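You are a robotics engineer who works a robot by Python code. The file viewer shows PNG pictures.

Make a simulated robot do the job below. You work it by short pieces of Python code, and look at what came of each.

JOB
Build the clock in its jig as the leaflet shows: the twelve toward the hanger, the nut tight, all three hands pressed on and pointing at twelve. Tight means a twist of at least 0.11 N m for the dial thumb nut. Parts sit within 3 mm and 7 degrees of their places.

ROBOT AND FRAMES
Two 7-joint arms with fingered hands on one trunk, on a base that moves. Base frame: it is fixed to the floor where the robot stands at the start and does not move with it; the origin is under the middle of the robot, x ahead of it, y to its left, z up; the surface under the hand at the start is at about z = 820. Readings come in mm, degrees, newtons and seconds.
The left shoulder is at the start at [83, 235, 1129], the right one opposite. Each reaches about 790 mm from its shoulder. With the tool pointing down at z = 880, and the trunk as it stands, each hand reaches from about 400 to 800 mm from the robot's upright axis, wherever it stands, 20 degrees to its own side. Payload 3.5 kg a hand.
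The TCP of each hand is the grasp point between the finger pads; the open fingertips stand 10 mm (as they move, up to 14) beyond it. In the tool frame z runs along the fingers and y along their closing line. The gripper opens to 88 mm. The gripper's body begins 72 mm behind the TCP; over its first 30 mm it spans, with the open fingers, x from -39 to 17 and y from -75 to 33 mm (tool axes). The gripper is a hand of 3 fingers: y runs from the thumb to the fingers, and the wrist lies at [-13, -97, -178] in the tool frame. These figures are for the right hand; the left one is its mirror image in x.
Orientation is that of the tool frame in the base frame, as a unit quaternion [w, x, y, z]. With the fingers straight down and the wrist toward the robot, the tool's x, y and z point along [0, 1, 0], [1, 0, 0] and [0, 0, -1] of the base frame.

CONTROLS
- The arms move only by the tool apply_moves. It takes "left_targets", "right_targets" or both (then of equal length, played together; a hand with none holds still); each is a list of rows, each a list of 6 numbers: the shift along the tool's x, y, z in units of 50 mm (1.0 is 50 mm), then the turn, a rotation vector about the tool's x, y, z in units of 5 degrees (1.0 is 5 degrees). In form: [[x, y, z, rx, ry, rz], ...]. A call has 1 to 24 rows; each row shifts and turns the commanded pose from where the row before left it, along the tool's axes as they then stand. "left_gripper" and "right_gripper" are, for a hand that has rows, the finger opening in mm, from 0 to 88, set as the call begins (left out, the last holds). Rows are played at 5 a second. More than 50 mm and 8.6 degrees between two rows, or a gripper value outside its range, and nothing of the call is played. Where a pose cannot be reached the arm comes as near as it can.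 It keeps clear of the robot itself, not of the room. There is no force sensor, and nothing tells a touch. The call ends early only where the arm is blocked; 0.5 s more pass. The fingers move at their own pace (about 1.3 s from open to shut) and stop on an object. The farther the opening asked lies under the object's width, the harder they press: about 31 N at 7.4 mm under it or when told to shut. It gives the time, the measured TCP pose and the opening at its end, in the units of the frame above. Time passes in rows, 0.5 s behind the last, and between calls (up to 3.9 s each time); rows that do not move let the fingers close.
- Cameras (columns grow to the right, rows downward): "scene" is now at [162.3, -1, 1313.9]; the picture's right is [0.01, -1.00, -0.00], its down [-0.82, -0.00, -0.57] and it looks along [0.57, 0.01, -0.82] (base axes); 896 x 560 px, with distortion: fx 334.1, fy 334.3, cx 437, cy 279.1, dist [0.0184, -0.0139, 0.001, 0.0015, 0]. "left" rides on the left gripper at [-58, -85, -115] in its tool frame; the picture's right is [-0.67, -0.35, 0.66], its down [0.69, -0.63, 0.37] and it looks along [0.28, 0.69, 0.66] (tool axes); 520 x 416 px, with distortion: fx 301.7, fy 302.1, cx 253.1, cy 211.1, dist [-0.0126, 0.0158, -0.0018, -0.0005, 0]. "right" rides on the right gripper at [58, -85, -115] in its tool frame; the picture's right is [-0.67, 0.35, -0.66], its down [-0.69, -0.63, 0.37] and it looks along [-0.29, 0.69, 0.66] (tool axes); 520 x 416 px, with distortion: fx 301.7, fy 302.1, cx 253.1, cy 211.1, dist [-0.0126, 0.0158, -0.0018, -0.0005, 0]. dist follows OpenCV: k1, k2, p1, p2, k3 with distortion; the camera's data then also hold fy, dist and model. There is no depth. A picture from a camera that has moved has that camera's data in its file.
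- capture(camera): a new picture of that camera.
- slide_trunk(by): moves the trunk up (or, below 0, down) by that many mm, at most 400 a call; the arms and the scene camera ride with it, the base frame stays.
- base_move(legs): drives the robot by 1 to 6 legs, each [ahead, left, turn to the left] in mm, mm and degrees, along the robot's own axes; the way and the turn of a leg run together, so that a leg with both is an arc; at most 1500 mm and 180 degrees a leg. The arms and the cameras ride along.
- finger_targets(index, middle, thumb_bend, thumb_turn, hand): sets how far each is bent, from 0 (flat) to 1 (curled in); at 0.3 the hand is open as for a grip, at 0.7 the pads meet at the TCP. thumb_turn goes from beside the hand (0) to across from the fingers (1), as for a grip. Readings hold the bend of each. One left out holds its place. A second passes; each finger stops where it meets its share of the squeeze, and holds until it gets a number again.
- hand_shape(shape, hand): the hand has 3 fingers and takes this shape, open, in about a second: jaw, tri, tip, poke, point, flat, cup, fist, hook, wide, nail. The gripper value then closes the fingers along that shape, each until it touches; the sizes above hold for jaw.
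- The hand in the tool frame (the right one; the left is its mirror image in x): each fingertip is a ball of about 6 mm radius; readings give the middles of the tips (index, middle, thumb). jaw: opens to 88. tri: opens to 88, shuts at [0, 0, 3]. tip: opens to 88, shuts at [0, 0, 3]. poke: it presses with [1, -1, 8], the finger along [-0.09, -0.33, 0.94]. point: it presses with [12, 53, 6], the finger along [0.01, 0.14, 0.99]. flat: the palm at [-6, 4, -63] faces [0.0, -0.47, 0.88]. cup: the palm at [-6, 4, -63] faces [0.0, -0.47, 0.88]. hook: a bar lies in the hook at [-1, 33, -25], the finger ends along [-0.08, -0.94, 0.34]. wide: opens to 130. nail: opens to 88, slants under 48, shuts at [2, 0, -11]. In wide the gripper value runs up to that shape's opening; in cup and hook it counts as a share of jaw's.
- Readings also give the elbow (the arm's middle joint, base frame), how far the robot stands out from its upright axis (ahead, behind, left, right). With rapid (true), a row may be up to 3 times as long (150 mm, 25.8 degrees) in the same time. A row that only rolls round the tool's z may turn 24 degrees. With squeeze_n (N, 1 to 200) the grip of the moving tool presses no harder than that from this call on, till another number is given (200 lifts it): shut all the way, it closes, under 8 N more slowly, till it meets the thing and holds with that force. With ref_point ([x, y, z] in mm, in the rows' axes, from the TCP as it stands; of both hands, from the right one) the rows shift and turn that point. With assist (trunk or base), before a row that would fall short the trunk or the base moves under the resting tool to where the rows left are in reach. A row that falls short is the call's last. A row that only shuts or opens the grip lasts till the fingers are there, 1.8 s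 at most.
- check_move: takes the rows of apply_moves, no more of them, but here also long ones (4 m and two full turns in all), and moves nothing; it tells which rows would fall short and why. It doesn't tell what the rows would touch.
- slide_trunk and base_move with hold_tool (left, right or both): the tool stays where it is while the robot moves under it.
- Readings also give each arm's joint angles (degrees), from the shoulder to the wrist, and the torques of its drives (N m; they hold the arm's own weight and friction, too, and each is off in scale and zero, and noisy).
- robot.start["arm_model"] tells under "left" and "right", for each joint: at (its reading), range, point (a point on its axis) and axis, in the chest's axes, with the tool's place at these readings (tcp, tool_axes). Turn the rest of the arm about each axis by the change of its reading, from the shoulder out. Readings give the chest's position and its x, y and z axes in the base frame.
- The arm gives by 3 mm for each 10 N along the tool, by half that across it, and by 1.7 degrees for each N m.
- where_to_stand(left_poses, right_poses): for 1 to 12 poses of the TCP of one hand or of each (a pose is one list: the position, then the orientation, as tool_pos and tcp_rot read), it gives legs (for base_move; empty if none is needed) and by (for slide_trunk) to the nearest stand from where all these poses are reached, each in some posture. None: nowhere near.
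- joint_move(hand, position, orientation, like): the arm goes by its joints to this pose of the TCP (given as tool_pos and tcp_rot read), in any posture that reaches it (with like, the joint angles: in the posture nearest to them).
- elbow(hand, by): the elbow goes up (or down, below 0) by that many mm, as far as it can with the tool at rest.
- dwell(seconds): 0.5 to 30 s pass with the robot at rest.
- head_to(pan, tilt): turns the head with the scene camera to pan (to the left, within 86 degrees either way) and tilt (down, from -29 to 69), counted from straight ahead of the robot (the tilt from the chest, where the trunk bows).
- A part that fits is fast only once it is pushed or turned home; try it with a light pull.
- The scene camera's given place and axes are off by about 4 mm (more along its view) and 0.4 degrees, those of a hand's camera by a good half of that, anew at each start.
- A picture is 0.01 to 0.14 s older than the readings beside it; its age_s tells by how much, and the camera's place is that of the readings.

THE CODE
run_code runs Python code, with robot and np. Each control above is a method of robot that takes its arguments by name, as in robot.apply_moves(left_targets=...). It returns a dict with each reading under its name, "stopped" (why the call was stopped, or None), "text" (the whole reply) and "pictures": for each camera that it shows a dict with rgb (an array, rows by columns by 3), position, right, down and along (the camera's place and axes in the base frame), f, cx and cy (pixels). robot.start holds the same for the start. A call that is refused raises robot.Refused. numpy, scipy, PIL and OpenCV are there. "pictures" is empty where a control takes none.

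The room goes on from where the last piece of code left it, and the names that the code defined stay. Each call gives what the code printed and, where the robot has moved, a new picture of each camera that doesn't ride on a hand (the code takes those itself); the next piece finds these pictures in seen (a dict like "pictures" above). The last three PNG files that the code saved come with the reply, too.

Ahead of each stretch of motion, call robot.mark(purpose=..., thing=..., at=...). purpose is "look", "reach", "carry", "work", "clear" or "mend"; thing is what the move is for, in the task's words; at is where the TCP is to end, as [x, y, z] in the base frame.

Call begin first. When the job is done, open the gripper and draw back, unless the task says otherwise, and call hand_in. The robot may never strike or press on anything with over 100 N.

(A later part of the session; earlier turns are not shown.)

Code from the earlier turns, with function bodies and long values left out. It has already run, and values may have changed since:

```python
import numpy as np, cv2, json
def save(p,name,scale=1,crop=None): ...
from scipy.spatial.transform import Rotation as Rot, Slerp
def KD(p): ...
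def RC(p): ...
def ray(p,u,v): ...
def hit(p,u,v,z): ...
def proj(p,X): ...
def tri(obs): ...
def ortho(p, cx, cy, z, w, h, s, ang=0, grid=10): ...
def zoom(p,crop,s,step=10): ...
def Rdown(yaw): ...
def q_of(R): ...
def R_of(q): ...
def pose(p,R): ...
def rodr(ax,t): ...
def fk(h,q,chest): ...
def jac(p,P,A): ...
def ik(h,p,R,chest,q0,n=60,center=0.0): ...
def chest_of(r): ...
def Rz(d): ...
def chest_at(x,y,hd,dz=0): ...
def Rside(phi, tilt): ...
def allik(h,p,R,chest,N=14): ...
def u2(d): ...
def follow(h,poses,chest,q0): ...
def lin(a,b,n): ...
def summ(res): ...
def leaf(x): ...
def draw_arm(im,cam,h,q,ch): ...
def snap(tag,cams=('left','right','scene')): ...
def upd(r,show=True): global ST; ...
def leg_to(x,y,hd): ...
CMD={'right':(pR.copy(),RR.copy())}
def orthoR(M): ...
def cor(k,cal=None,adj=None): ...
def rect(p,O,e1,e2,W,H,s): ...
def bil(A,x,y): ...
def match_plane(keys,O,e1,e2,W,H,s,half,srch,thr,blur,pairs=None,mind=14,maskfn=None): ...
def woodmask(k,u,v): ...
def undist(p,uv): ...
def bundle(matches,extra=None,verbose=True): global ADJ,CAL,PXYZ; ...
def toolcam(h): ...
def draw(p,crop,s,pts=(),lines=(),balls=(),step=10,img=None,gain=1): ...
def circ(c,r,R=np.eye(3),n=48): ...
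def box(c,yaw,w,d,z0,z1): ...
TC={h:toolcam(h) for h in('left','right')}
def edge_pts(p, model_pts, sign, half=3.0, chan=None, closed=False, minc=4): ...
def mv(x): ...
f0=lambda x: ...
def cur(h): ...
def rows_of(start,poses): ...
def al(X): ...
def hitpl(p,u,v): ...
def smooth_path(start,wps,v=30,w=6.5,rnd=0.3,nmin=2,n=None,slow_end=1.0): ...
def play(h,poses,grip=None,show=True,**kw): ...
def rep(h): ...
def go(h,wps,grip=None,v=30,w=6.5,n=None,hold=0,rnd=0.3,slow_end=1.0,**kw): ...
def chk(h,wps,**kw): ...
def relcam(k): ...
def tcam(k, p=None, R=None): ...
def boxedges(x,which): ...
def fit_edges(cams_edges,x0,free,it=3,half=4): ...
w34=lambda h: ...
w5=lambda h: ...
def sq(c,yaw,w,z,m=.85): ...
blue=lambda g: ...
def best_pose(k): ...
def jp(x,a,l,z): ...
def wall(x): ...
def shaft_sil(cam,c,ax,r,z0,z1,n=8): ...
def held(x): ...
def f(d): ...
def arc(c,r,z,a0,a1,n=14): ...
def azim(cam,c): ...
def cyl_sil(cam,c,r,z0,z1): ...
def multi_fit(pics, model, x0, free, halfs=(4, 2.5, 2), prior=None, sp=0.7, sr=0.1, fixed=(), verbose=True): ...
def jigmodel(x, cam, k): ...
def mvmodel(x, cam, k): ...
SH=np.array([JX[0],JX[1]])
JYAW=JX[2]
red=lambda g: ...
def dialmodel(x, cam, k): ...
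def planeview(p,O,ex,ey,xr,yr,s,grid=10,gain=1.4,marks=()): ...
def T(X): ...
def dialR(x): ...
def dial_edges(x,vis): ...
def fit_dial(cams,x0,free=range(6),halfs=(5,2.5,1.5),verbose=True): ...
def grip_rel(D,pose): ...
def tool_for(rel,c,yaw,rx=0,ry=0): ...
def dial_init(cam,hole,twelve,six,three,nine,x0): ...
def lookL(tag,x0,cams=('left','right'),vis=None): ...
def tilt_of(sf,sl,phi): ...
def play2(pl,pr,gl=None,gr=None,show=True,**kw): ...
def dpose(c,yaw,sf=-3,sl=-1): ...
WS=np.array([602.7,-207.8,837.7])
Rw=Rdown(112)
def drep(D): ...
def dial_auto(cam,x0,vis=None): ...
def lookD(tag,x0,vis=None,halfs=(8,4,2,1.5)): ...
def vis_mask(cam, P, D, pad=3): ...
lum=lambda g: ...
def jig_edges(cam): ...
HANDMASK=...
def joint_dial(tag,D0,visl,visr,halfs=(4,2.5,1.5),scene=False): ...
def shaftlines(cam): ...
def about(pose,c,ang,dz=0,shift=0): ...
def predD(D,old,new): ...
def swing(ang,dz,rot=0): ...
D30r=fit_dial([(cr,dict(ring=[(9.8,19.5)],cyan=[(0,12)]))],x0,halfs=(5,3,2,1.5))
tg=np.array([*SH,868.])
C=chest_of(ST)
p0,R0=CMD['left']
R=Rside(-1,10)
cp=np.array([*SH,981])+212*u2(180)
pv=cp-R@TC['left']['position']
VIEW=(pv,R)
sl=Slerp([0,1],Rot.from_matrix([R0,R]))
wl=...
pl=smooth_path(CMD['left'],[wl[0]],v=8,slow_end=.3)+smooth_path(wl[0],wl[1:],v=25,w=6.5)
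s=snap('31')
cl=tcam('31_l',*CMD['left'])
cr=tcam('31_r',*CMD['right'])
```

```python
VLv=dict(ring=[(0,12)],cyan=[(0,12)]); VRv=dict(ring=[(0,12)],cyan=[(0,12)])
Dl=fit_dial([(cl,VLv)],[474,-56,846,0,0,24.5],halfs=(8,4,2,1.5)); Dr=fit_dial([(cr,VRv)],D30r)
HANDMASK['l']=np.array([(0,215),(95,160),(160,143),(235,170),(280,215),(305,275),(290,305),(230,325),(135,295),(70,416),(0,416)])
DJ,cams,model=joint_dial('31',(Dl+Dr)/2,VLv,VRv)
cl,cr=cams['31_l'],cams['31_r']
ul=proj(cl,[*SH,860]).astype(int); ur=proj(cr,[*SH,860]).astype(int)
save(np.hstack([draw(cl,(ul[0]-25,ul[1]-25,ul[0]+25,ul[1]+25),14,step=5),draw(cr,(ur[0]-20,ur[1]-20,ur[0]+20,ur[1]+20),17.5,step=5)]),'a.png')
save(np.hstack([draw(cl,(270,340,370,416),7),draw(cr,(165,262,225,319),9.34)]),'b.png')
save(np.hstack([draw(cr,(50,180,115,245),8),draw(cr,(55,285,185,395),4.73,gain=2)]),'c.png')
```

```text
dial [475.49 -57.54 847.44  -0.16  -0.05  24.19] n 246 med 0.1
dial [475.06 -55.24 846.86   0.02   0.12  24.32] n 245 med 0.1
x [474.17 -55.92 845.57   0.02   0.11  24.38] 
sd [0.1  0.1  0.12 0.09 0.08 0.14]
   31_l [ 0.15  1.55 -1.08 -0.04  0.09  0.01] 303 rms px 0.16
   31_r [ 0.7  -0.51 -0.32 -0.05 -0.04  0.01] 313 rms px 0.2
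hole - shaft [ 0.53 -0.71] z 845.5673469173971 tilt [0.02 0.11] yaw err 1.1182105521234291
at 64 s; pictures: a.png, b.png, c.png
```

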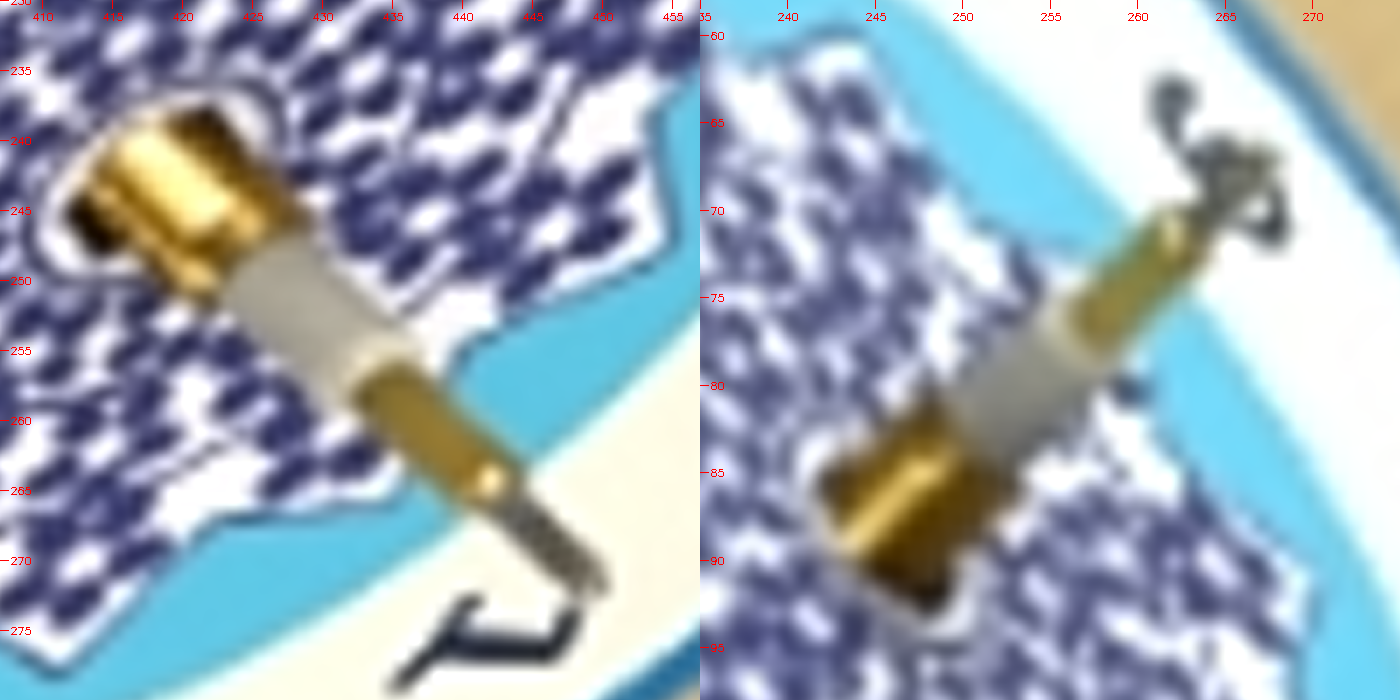

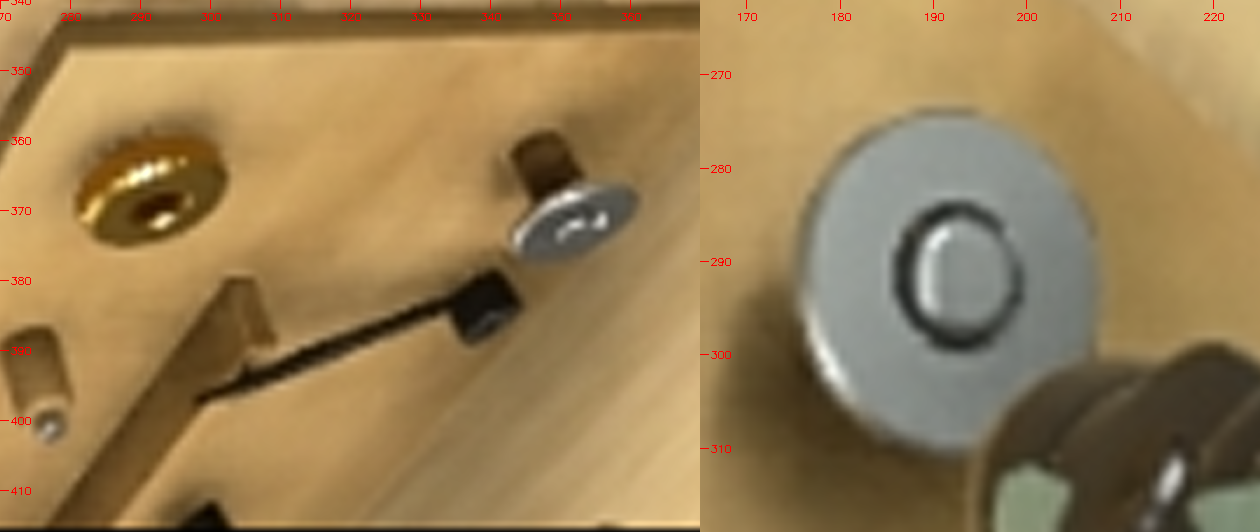

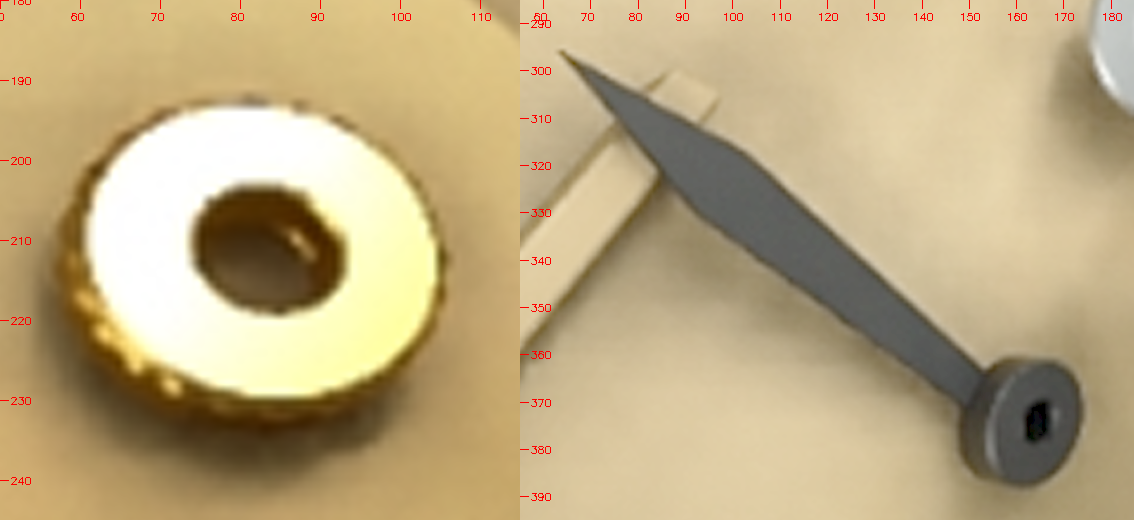

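```python
for nm,a,b in [('brass top',(442.7,265.4),(262.4,71.3)),('white top',(434.6,257.8),(257,77.5)),('bush top',(425.2,248.0),(251,83.3)),('washer',(352.3,372),(191.7,292)),('nut top',(292.4,369.6),(83.2,211.3)),('min hub top',(341,386),(164.3,374)),('min tip',(297.7,397.3),(63.5,295.5))]:
    print(nm,tri([(cl,*a),(cr,*b)]))
def ring_fit(cams,x0,halfs=(2.5,1.5),free=(0,1,2,3),chan=None):
    # x: cx,cy,z,r ; cams: (cam,a0,a1) with angles from the view's azimuth
    ce=[(c,(lambda x,c=c,a0=a0,a1=a1:[arc(x,x[3],x[2],azim(c,x)+a0,azim(c,x)+a1,30)]),0) for c,a0,a1 in cams]
    return fit_edges(ce,x0,list(free),it=3,half=halfs[0])
W=tri([(cl,352.3,372),(cr,191.7,292)])[0]; N=tri([(cl,292.4,369.6),(cr,83.2,211.3)])[0]
print('washer',ring_fit([(cr,-20,200)],[*W,11],free=(0,1,3)),'hole',ring_fit([(cr,0,350)],[*W,4.6],(1.5,),free=(0,1,3)))
print('nut',ring_fit([(cr,0,350)],[*N,10.5],free=(0,1,3)),'hole',ring_fit([(cr,0,350)],[*N,4.4],free=(0,1,3)))
print('board',tri([(cl,279.5,346.3),(cr,81.5,156.7)]),tri([(cl,381,344),(cr,236,290)]))
save(np.hstack([draw(cr,(50,180,115,245),8,lines=[arc(N,11,N[2]-k,0,360,50) for k in(0,3,6)]),draw(cl,(275,350,310,385),14.86,lines=[arc(N,11,N[2]-k,0,360,50) for k in(0,6)])]),'a.png')
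```

```text
brass top (array([473.74, -55.44, 869.46]), [0.32, 0.32])
white top (array([474.28, -55.49, 861.69]), [0.28, 0.28])
bush top (array([473.64, -54.86, 852.53]), [0.11, 0.11])
washer (array([ 603.23, -206.57,  836.56]), [0.29, 0.29])
nut top (array([ 534.08, -236.05,  829.96]), [0.02, 0.02])
min hub top (array([ 631.04, -240.88,  830.47]), [0.27, 0.27])
min tip (array([ 570.18, -265.35,  839.18]), [0.07, 0.07])
washer (array([ 603.7 , -206.6 ,  836.56,   10.86]), np.float64(0.5419532706409569), 26) hole (array([ 603.19, -206.14,  836.56,    4.76]), np.float64(0.508943236898614), 30)
nut (array([ 534.06, -235.84,  829.96,   10.58]), np.float64(0.16352561114206696), 30) hole (array([ 534.09, -235.83,  829.96,    4.7 ]), np.float64(0.28234285096257217), 30)
board (array([ 499.68, -218.29,  822.03]), [0.33, 0.33]) (array([ 622.91, -166.12,  822.24]), [0.35, 0.35])
at 64 s; pictures: a.png
```

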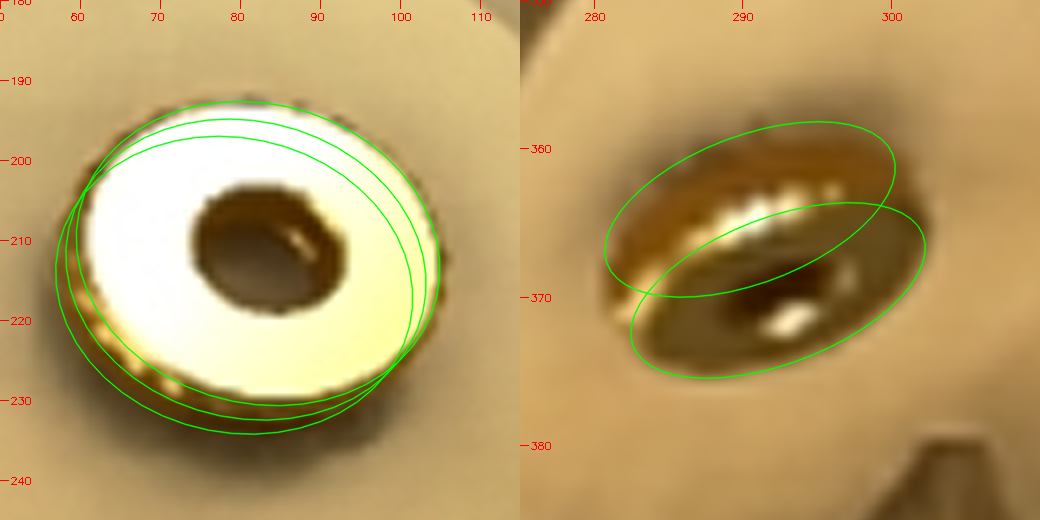

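```python
OFF=cr['position']-tcam('31_r',*CMD['right'])['position']; Wt=np.array([603.5,-206.5,835.8])
cc=tcam('31_r',*CMD['right']); o,d=ray(cc,*proj(cr,Wt)); Wc=o+d*np.linalg.norm(Wt-cr['position']); print(OFF,Wc)
pw=Wc-Rw@[-1.5,0.6,4.3]
robot.mark(purpose='reach',thing='washer',at=[float(a) for a in pw])
go('right',[(pw+[0,0,18],Rw),(pw,Rw)],v=10,grip=34)
s=snap('32',('left','right')); p,R=CMD['right']; c=tcam('32_r',p,R); bl=[(p+R@t,6) for t in ST['right_fingertips']]
cl=dict(cams['31_l']); cl['rgb']=s['left']['rgb']
save(np.hstack([draw(c,(190,210,300,320),6,balls=bl,lines=[arc(Wc,11,Wc[2]+.7,0,360,50)]),draw(cl,(320,345,391,416),9.3,balls=[(b+Wt-Wc,6) for b,_ in bl])]),'a.png')
```

```text
[-0.51 -0.67 -0.97] [ 604.1  -205.76  836.83]
t 66.2 right tcp [ 601.  -208.8  841.4] err [-1.93 -1.92  0.27] rot err [0.   0.   0.01] w 34.5 
   tips [[5.3, 23.2, 3.4], [-9.1, 24.0, 3.1], [0.0, -23.1, 1.8]] bend [0.54, 0.55, 0.54, 1.0] 
   q [68.0, 49.3, -39.3, 36.3, 140.9, -115.8, -62.3] tq [14.48, 7.42, 3.25, 1.46, 0.24, 0.2, 0.03] elbow [360.3, -321.5, 1048.9]
at 66 s; pictures: scene, a.png
```

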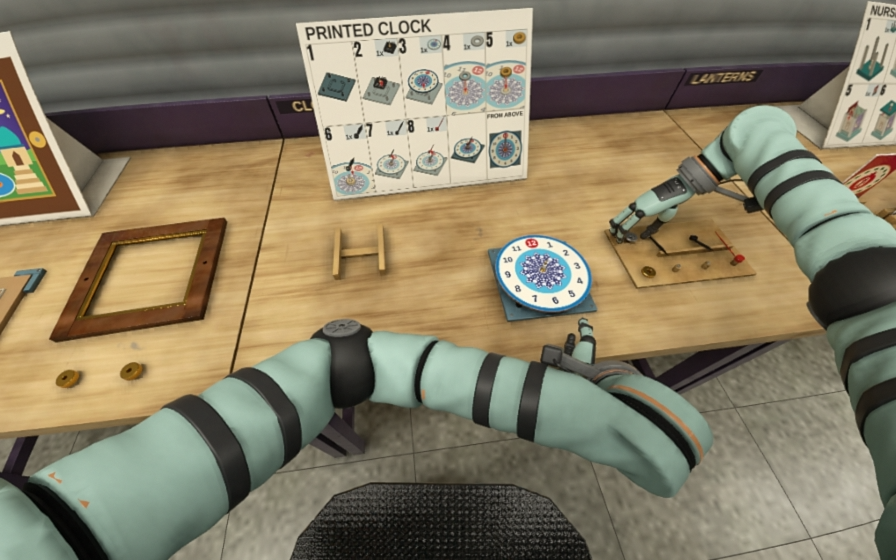

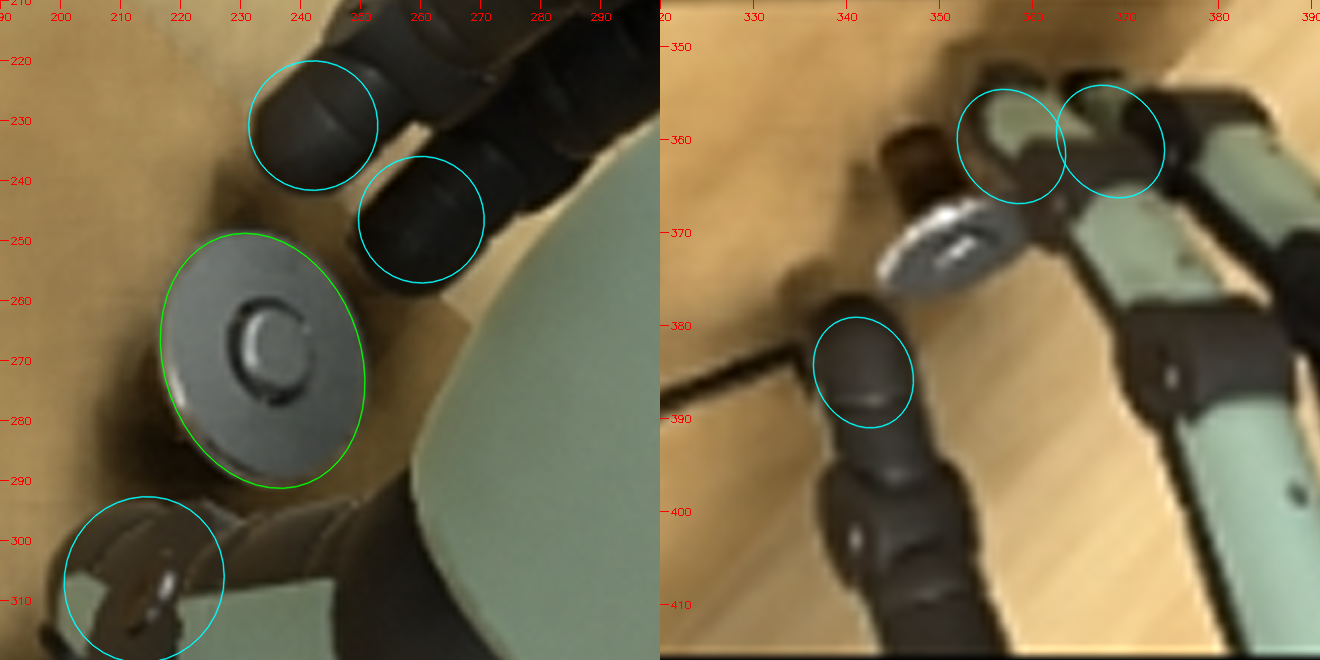

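```python
play('right',[CMD['right']],grip=0,squeeze_n=9)
s=snap('33',('left','right')); p,R=CMD['right']; c=tcam('33_r',p,R); bl=[(p+R@t,6) for t in ST['right_fingertips']]
cl=dict(cams['31_l']); cl['rgb']=s['left']['rgb']
save(np.hstack([draw(c,(190,210,300,320),6,balls=bl,lines=[arc(Wc,11,Wc[2]+.7,0,360,50)],gain=1.3),draw(cl,(320,345,391,416),9.3)]),'a.png')
```

```text
t 67.5 right tcp [ 600.8 -208.7  841.3] err [-2.13 -1.82  0.17] rot err [0.   0.   0.01] w 16.2 
   tips [[4.7, 13.2, 2.5], [-8.9, 13.7, 3.3], [1.5, -14.8, 2.2]] bend [0.64, 0.63, 0.62, 1.0] 
   q [68.0, 49.3, -39.3, 36.4, 140.9, -115.8, -62.3] tq [15.12, 8.18, 3.56, 2.23, 0.29, 0.32, 0.0] elbow [360.3, -321.5, 1048.9]
at 68 s; pictures: scene, a.png
```

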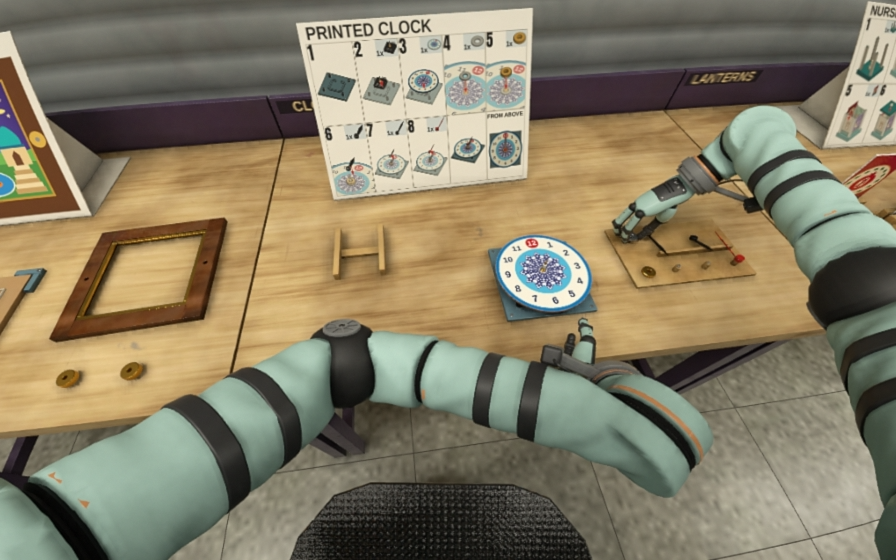

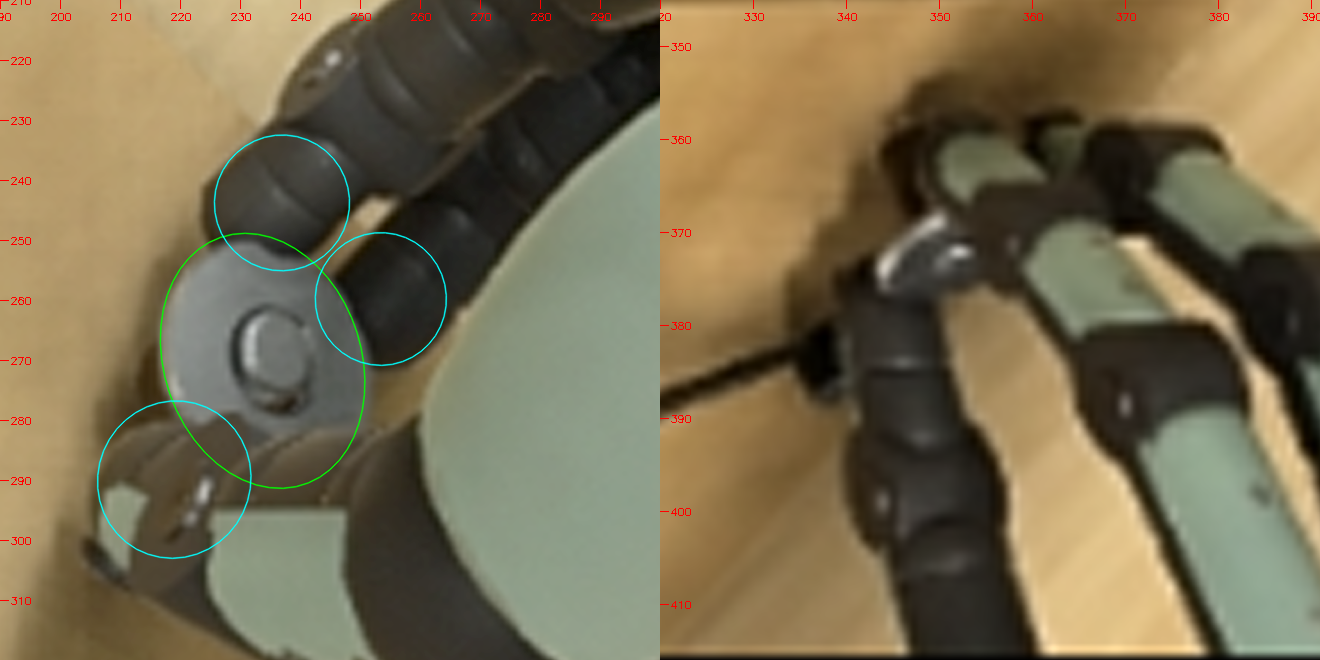

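```python
Rj=Rdown(110); p,R=CMD['right']
ph=np.array([SH[0]+.8,SH[1]+.8,890])-Rj@[-1.7,0,0]
robot.mark(purpose='carry',thing='washer',at=[float(ph[0]),float(ph[1]),856.])
pl=smooth_path(CMD['right'],[(p+[0,0,12],R)],v=7,slow_end=.3)[:-1]
pl+=smooth_path(pl[-1],[(p+[-8,8,45],R),(ph+[25,-30,9],Rj),(ph,Rj)],v=28)
play('right',pl)
s=snap('34'); p,R=CMD['right']; c=tcam('34_r',p,R)
save(s['right'],'r.png',2); save(zoom(s['left'],(370,190,520,340),6),'a.png')
```

```text
t 71.0 right tcp [470.5 -55.6 890.2] err [-2.34 -0.61  0.2 ] rot err [ 0.02 -0.11  0.15] w 0.0 
   tips [[4.9, 2.6, 2.8], [-9.7, 1.2, 2.4], [-1.7, -3.8, 1.6]] bend [0.7, 0.71, 0.7, 1.0] 
   q [59.8, 56.7, -41.7, 94.2, 129.2, -90.2, -27.2] tq [12.81, 6.45, 5.72, 1.15, 0.34, 0.26, 0.03] elbow [338.0, -366.8, 1038.8]
at 71 s; pictures: scene, r.png, a.png
```

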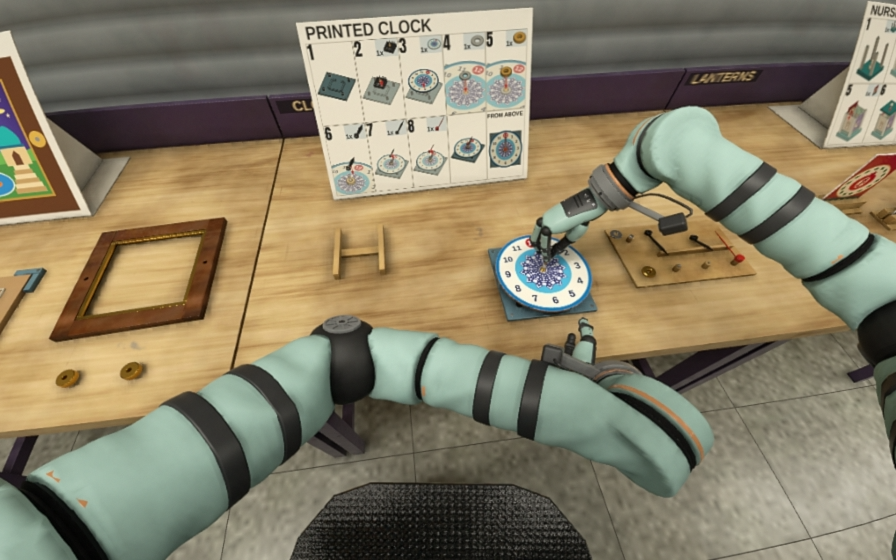

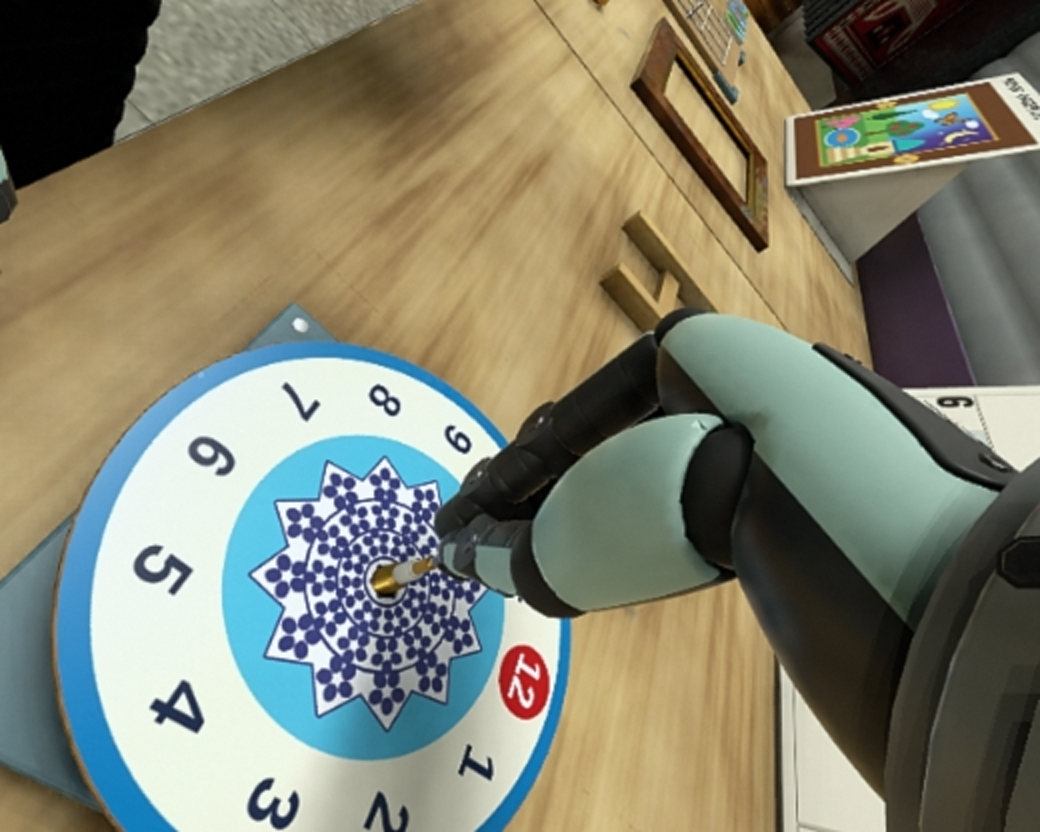

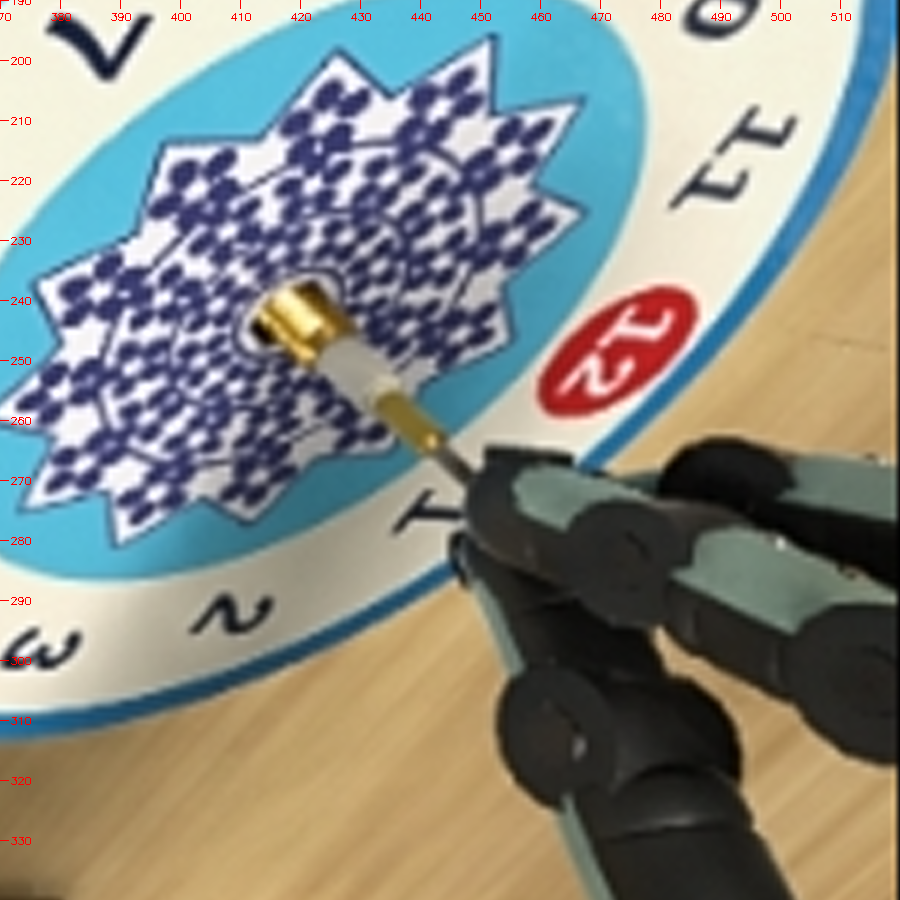

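```python
save(np.hstack([zoom(s['scene'],(595,215,675,295),8),zoom(s['left'],(270,330,390,416),7.45)[:640]]),'a.png')
```

```text
at 71 s; pictures: a.png
```

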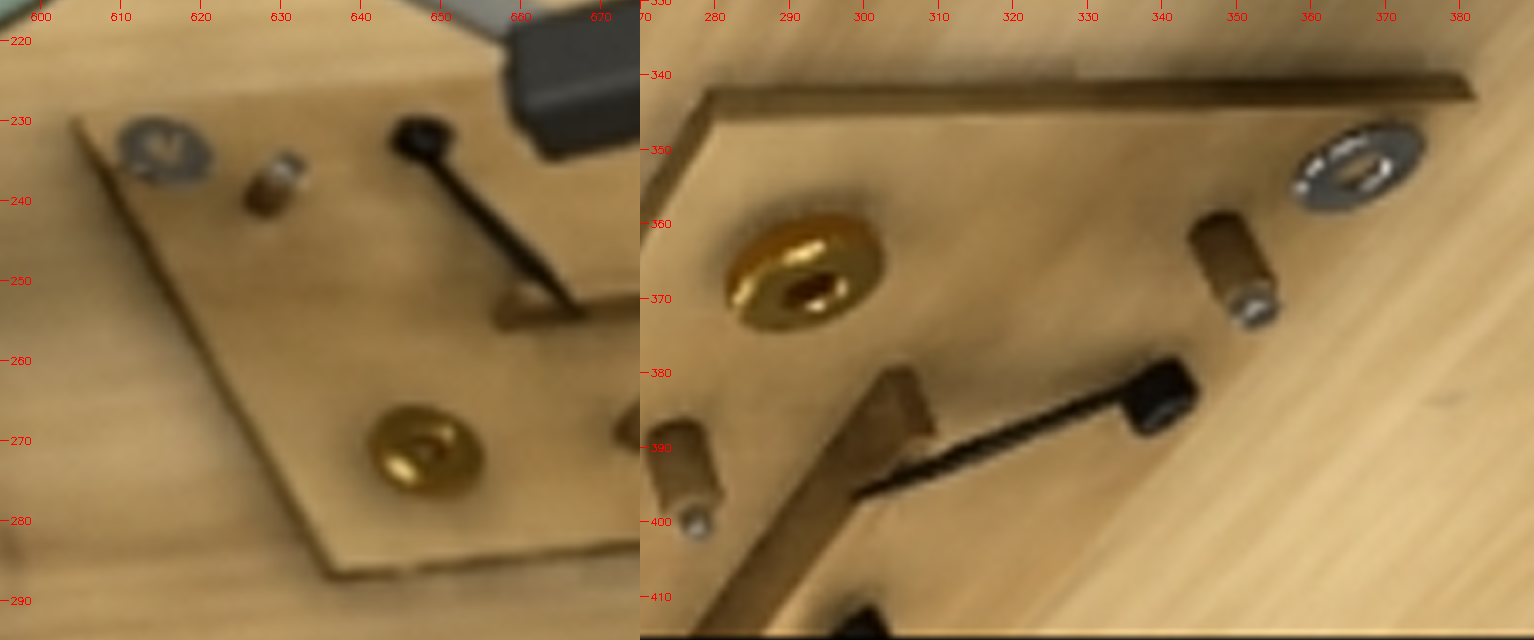

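```python
def regcam(tag,h,vis,halfs=(8,4,2,1.5),x0=None,verbose=False):
    # camera of picture tag placed in the jig's frame by way of the dial; also the shift commanded frame -> jig frame
    k=tag+'_'+h[0]; c=tcam(k,*CMD[h]); x0=np.r_[DJ[:3]+[.8,.6,.8] if h=='right' else DJ[:3]+[1.3,-1.6,1.8],0,0,DJ[5]] if x0 is None else x0
    D=fit_dial([(c,vis)],x0,halfs=halfs,verbose=verbose)
    Q=Rot.from_rotvec(np.radians([-D[3],-D[4],0])).as_matrix(); o=dict(c); o['position']=DJ[:3]+Q@(c['position']-D[:3])
    for a in('right','down','along'): o[a]=Q@c[a]
    return o,D
VL34=dict(ring=[(2.3,11.7)],cyan=[(2.3,12.3)])
cl,Dl=regcam('34','left',VL34,verbose=True); cs=cor('34_s')
ZB=822.7
print(hit(cl,366.5,352.3,ZB+1.5),hit(cs,615.6,233.7,ZB+1.5),'post',hit(cl,352.5,371.5,839.3),hit(cs,631,236,839.3))
print('corner',hit(cl,382.3,343.5,ZB),hit(cs,604.6,229.5,ZB),hit(cl,279.5,346.5,ZB))
save(ortho(cs,605,-190,ZB,90,90,8,23.2),'a.png'); save(ortho(cl,605,-190,ZB,90,90,8,23.2),'b.png')
```

```text
dial [475.28 -57.08 847.14  -0.11  -0.13  24.31] n 204 med 0.09
[ 614.22 -184.87  824.2 ] [ 616.43 -186.52  824.2 ] post [ 597.3 -204.2  839.3] [ 601.8  -206.83  839.3 ]
corner [ 622.99 -165.79  822.7 ] [ 623.8  -167.07  822.7 ] [ 499.   -219.09  822.7 ]
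at 71 s; pictures: a.png, b.png
```

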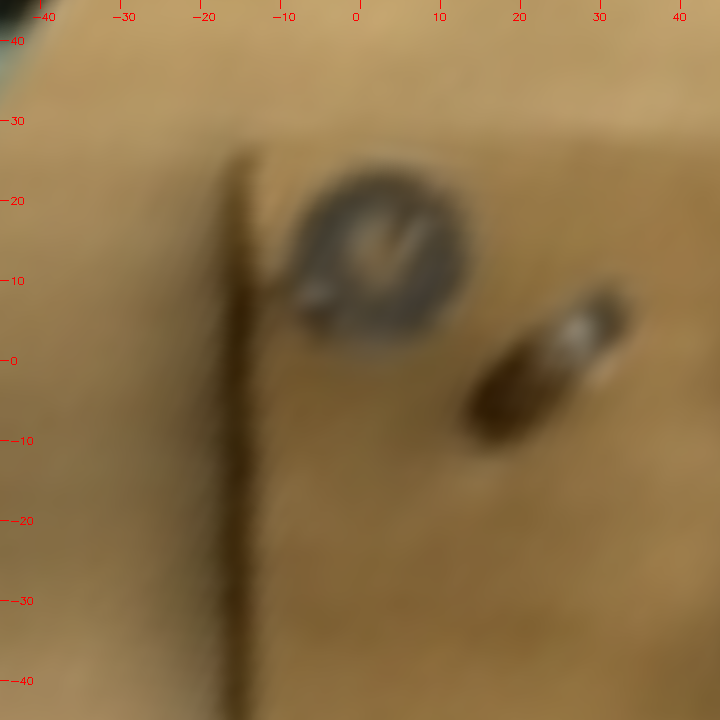

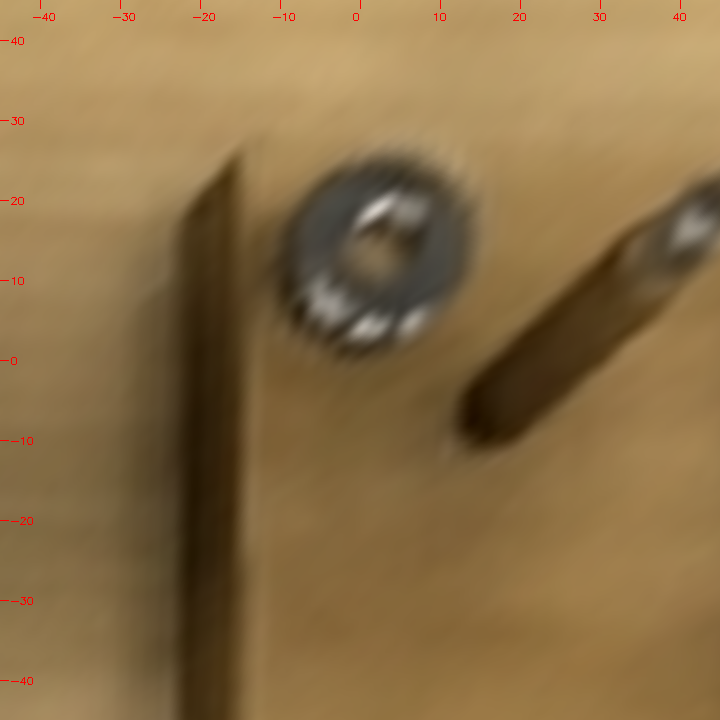

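```python
Wn=np.array([615.5,-185.6,ZB]); Rn=Rdown(-26); p,R=CMD['right']
robot.mark(purpose='mend',thing='washer',at=[615.5,-185.6,826.])
wps=[(np.array([520,-105,900.]),Rdown(75)),(np.array([600,-175,890.]),Rdown(0)),(Wn+[0,0,52],Rn)]
chk('right',wps,v=30,w=7.6)
go('right',wps,v=30,w=7.6)
r=upd(robot.hand_shape(shape='nail',hand='right'),False); rep('right')
s=snap('35'); save(s['right'],'r.png',2)
```

```text
23 rows; every row is in reach
right fingertips at the last pose, as now bent (base frame): [[618.0, -183.0, 871.0], [611.0, -195.0, 871.0], [611.0, -186.0, 872.0]]
t 75.8 right tcp [ 613.7 -187.   873.5] err [-1.8 -1.4 -1.2] rot err [-0.06  0.1  -0.15] w 0.0 
   tips [[4.9, 2.6, 2.8], [-9.7, 1.2, 2.4], [-1.7, -3.8, 1.6]] bend [0.7, 0.71, 0.7, 1.0] 
   q [62.3, 60.8, -49.8, 92.9, 73.3, -105.1, 116.5] tq [13.51, 6.84, 5.59, 0.91, -0.3, -0.11, 0.04] elbow [334.3, -376.0, 1053.7]
t 77.0 right tcp [ 613.7 -186.9  873.7] err [-1.8 -1.3 -1. ] rot err [0.   0.   0.01] w 79.6 
   tips [[1.6, 45.5, 3.5], [-7.5, -4.4, -37.9], [-0.5, -47.9, 2.3]] bend [0.33, 0.92, 0.33, 0.98] 
   q [62.3, 60.8, -49.8, 92.9, 73.2, -105.0, 116.4] tq [12.86, 7.2, 5.78, 1.05, -0.28, -0.05, 0.03] elbow [334.3, -376.0, 1053.7]
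at 77 s; pictures: scene, r.png
```

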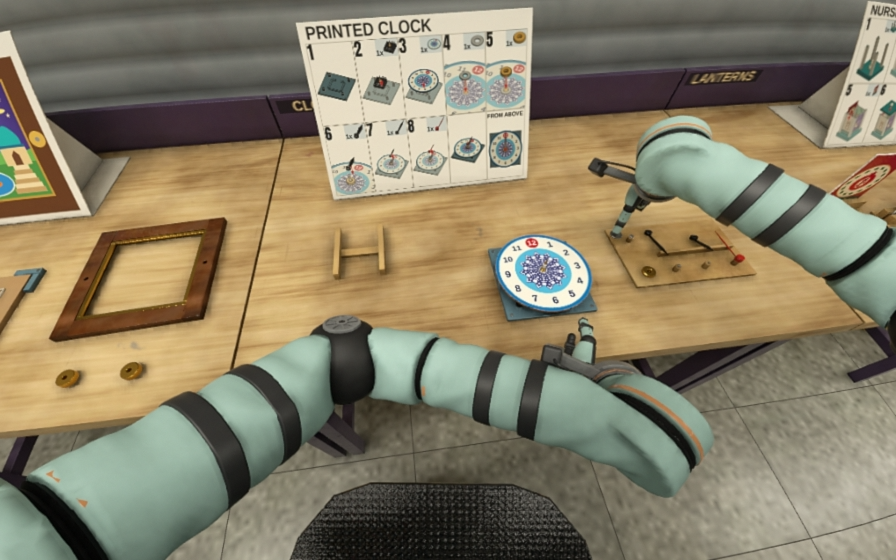

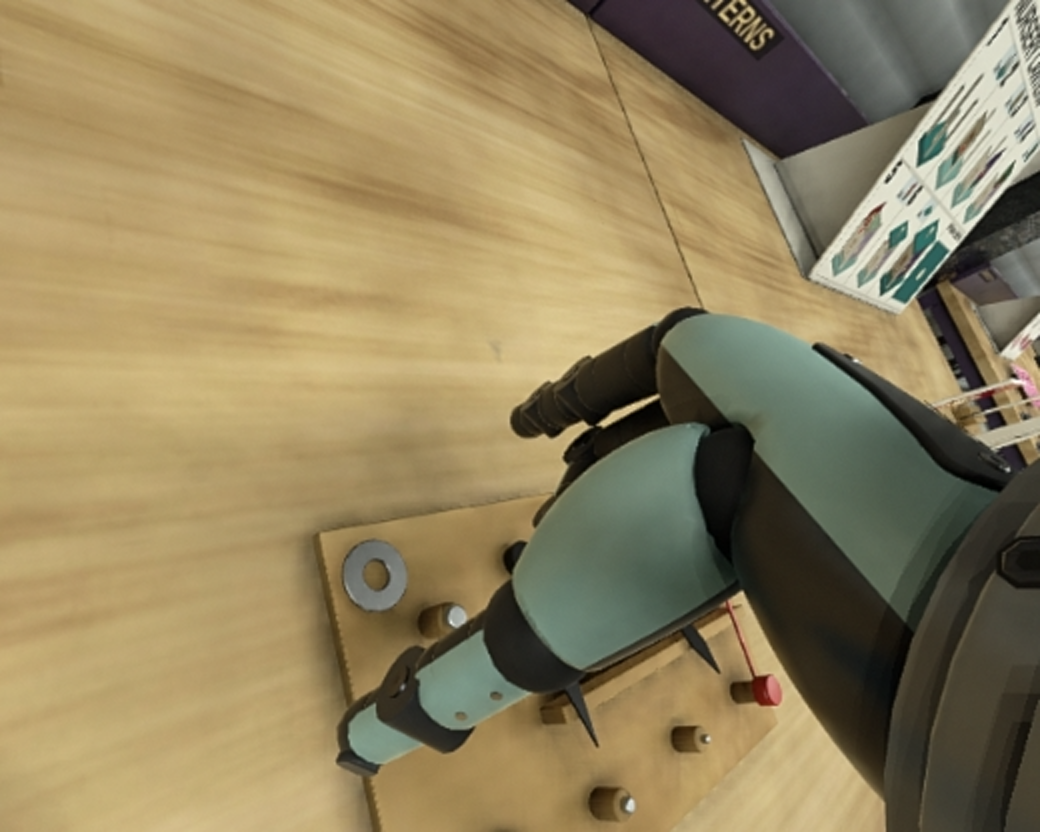

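```python
c=tcam('35_r',*CMD['right']); c31=tcam('31_r',WS+[-3,3,45],Rw)
save(draw(c,(150,255,245,330),10),'a.png')
print('corner',tri([(c,159.3,266.5),(c31,236,290)]),'pin top',tri([(c,228.3,307.8),(c31,193.6,291.3)]),'min tip',tri([(c,299.3,373.8),(c31,63.5,295.5)]))
for z in (824,825,826): print(ring_fit([(c,-100,100)],[*hit(c,187.5,288,z),11],free=(0,1,3)),ring_fit([(c,0,350)],[*hit(c,187.5,288,z),11],free=(0,1,3)))
```

```text
corner (array([ 623.45, -166.36,  825.07]), [0.12, 0.12]) pin top (array([ 603.65, -206.75,  840.85]), [0.16, 0.16]) min tip (array([ 570.86, -265.15,  842.75]), [0.01, 0.01])
(array([ 616.02, -186.92,  824.  ,   11.02]), np.float64(0.3648351263598896), 29) (array([ 616.1 , -186.94,  824.  ,   10.99]), np.float64(0.38183931975386404), 29)
(array([ 615.72, -186.38,  825.  ,   10.95]), np.float64(0.3588437417543807), 29) (array([ 615.79, -186.41,  825.  ,   10.92]), np.float64(0.38130832989543445), 29)
(array([ 615.41, -185.85,  826.  ,   10.88]), np.float64(0.35981037016556), 29) (array([ 615.47, -185.87,  826.  ,   10.85]), np.float64(0.3765963541641041), 29)
at 77 s; pictures: a.png
```

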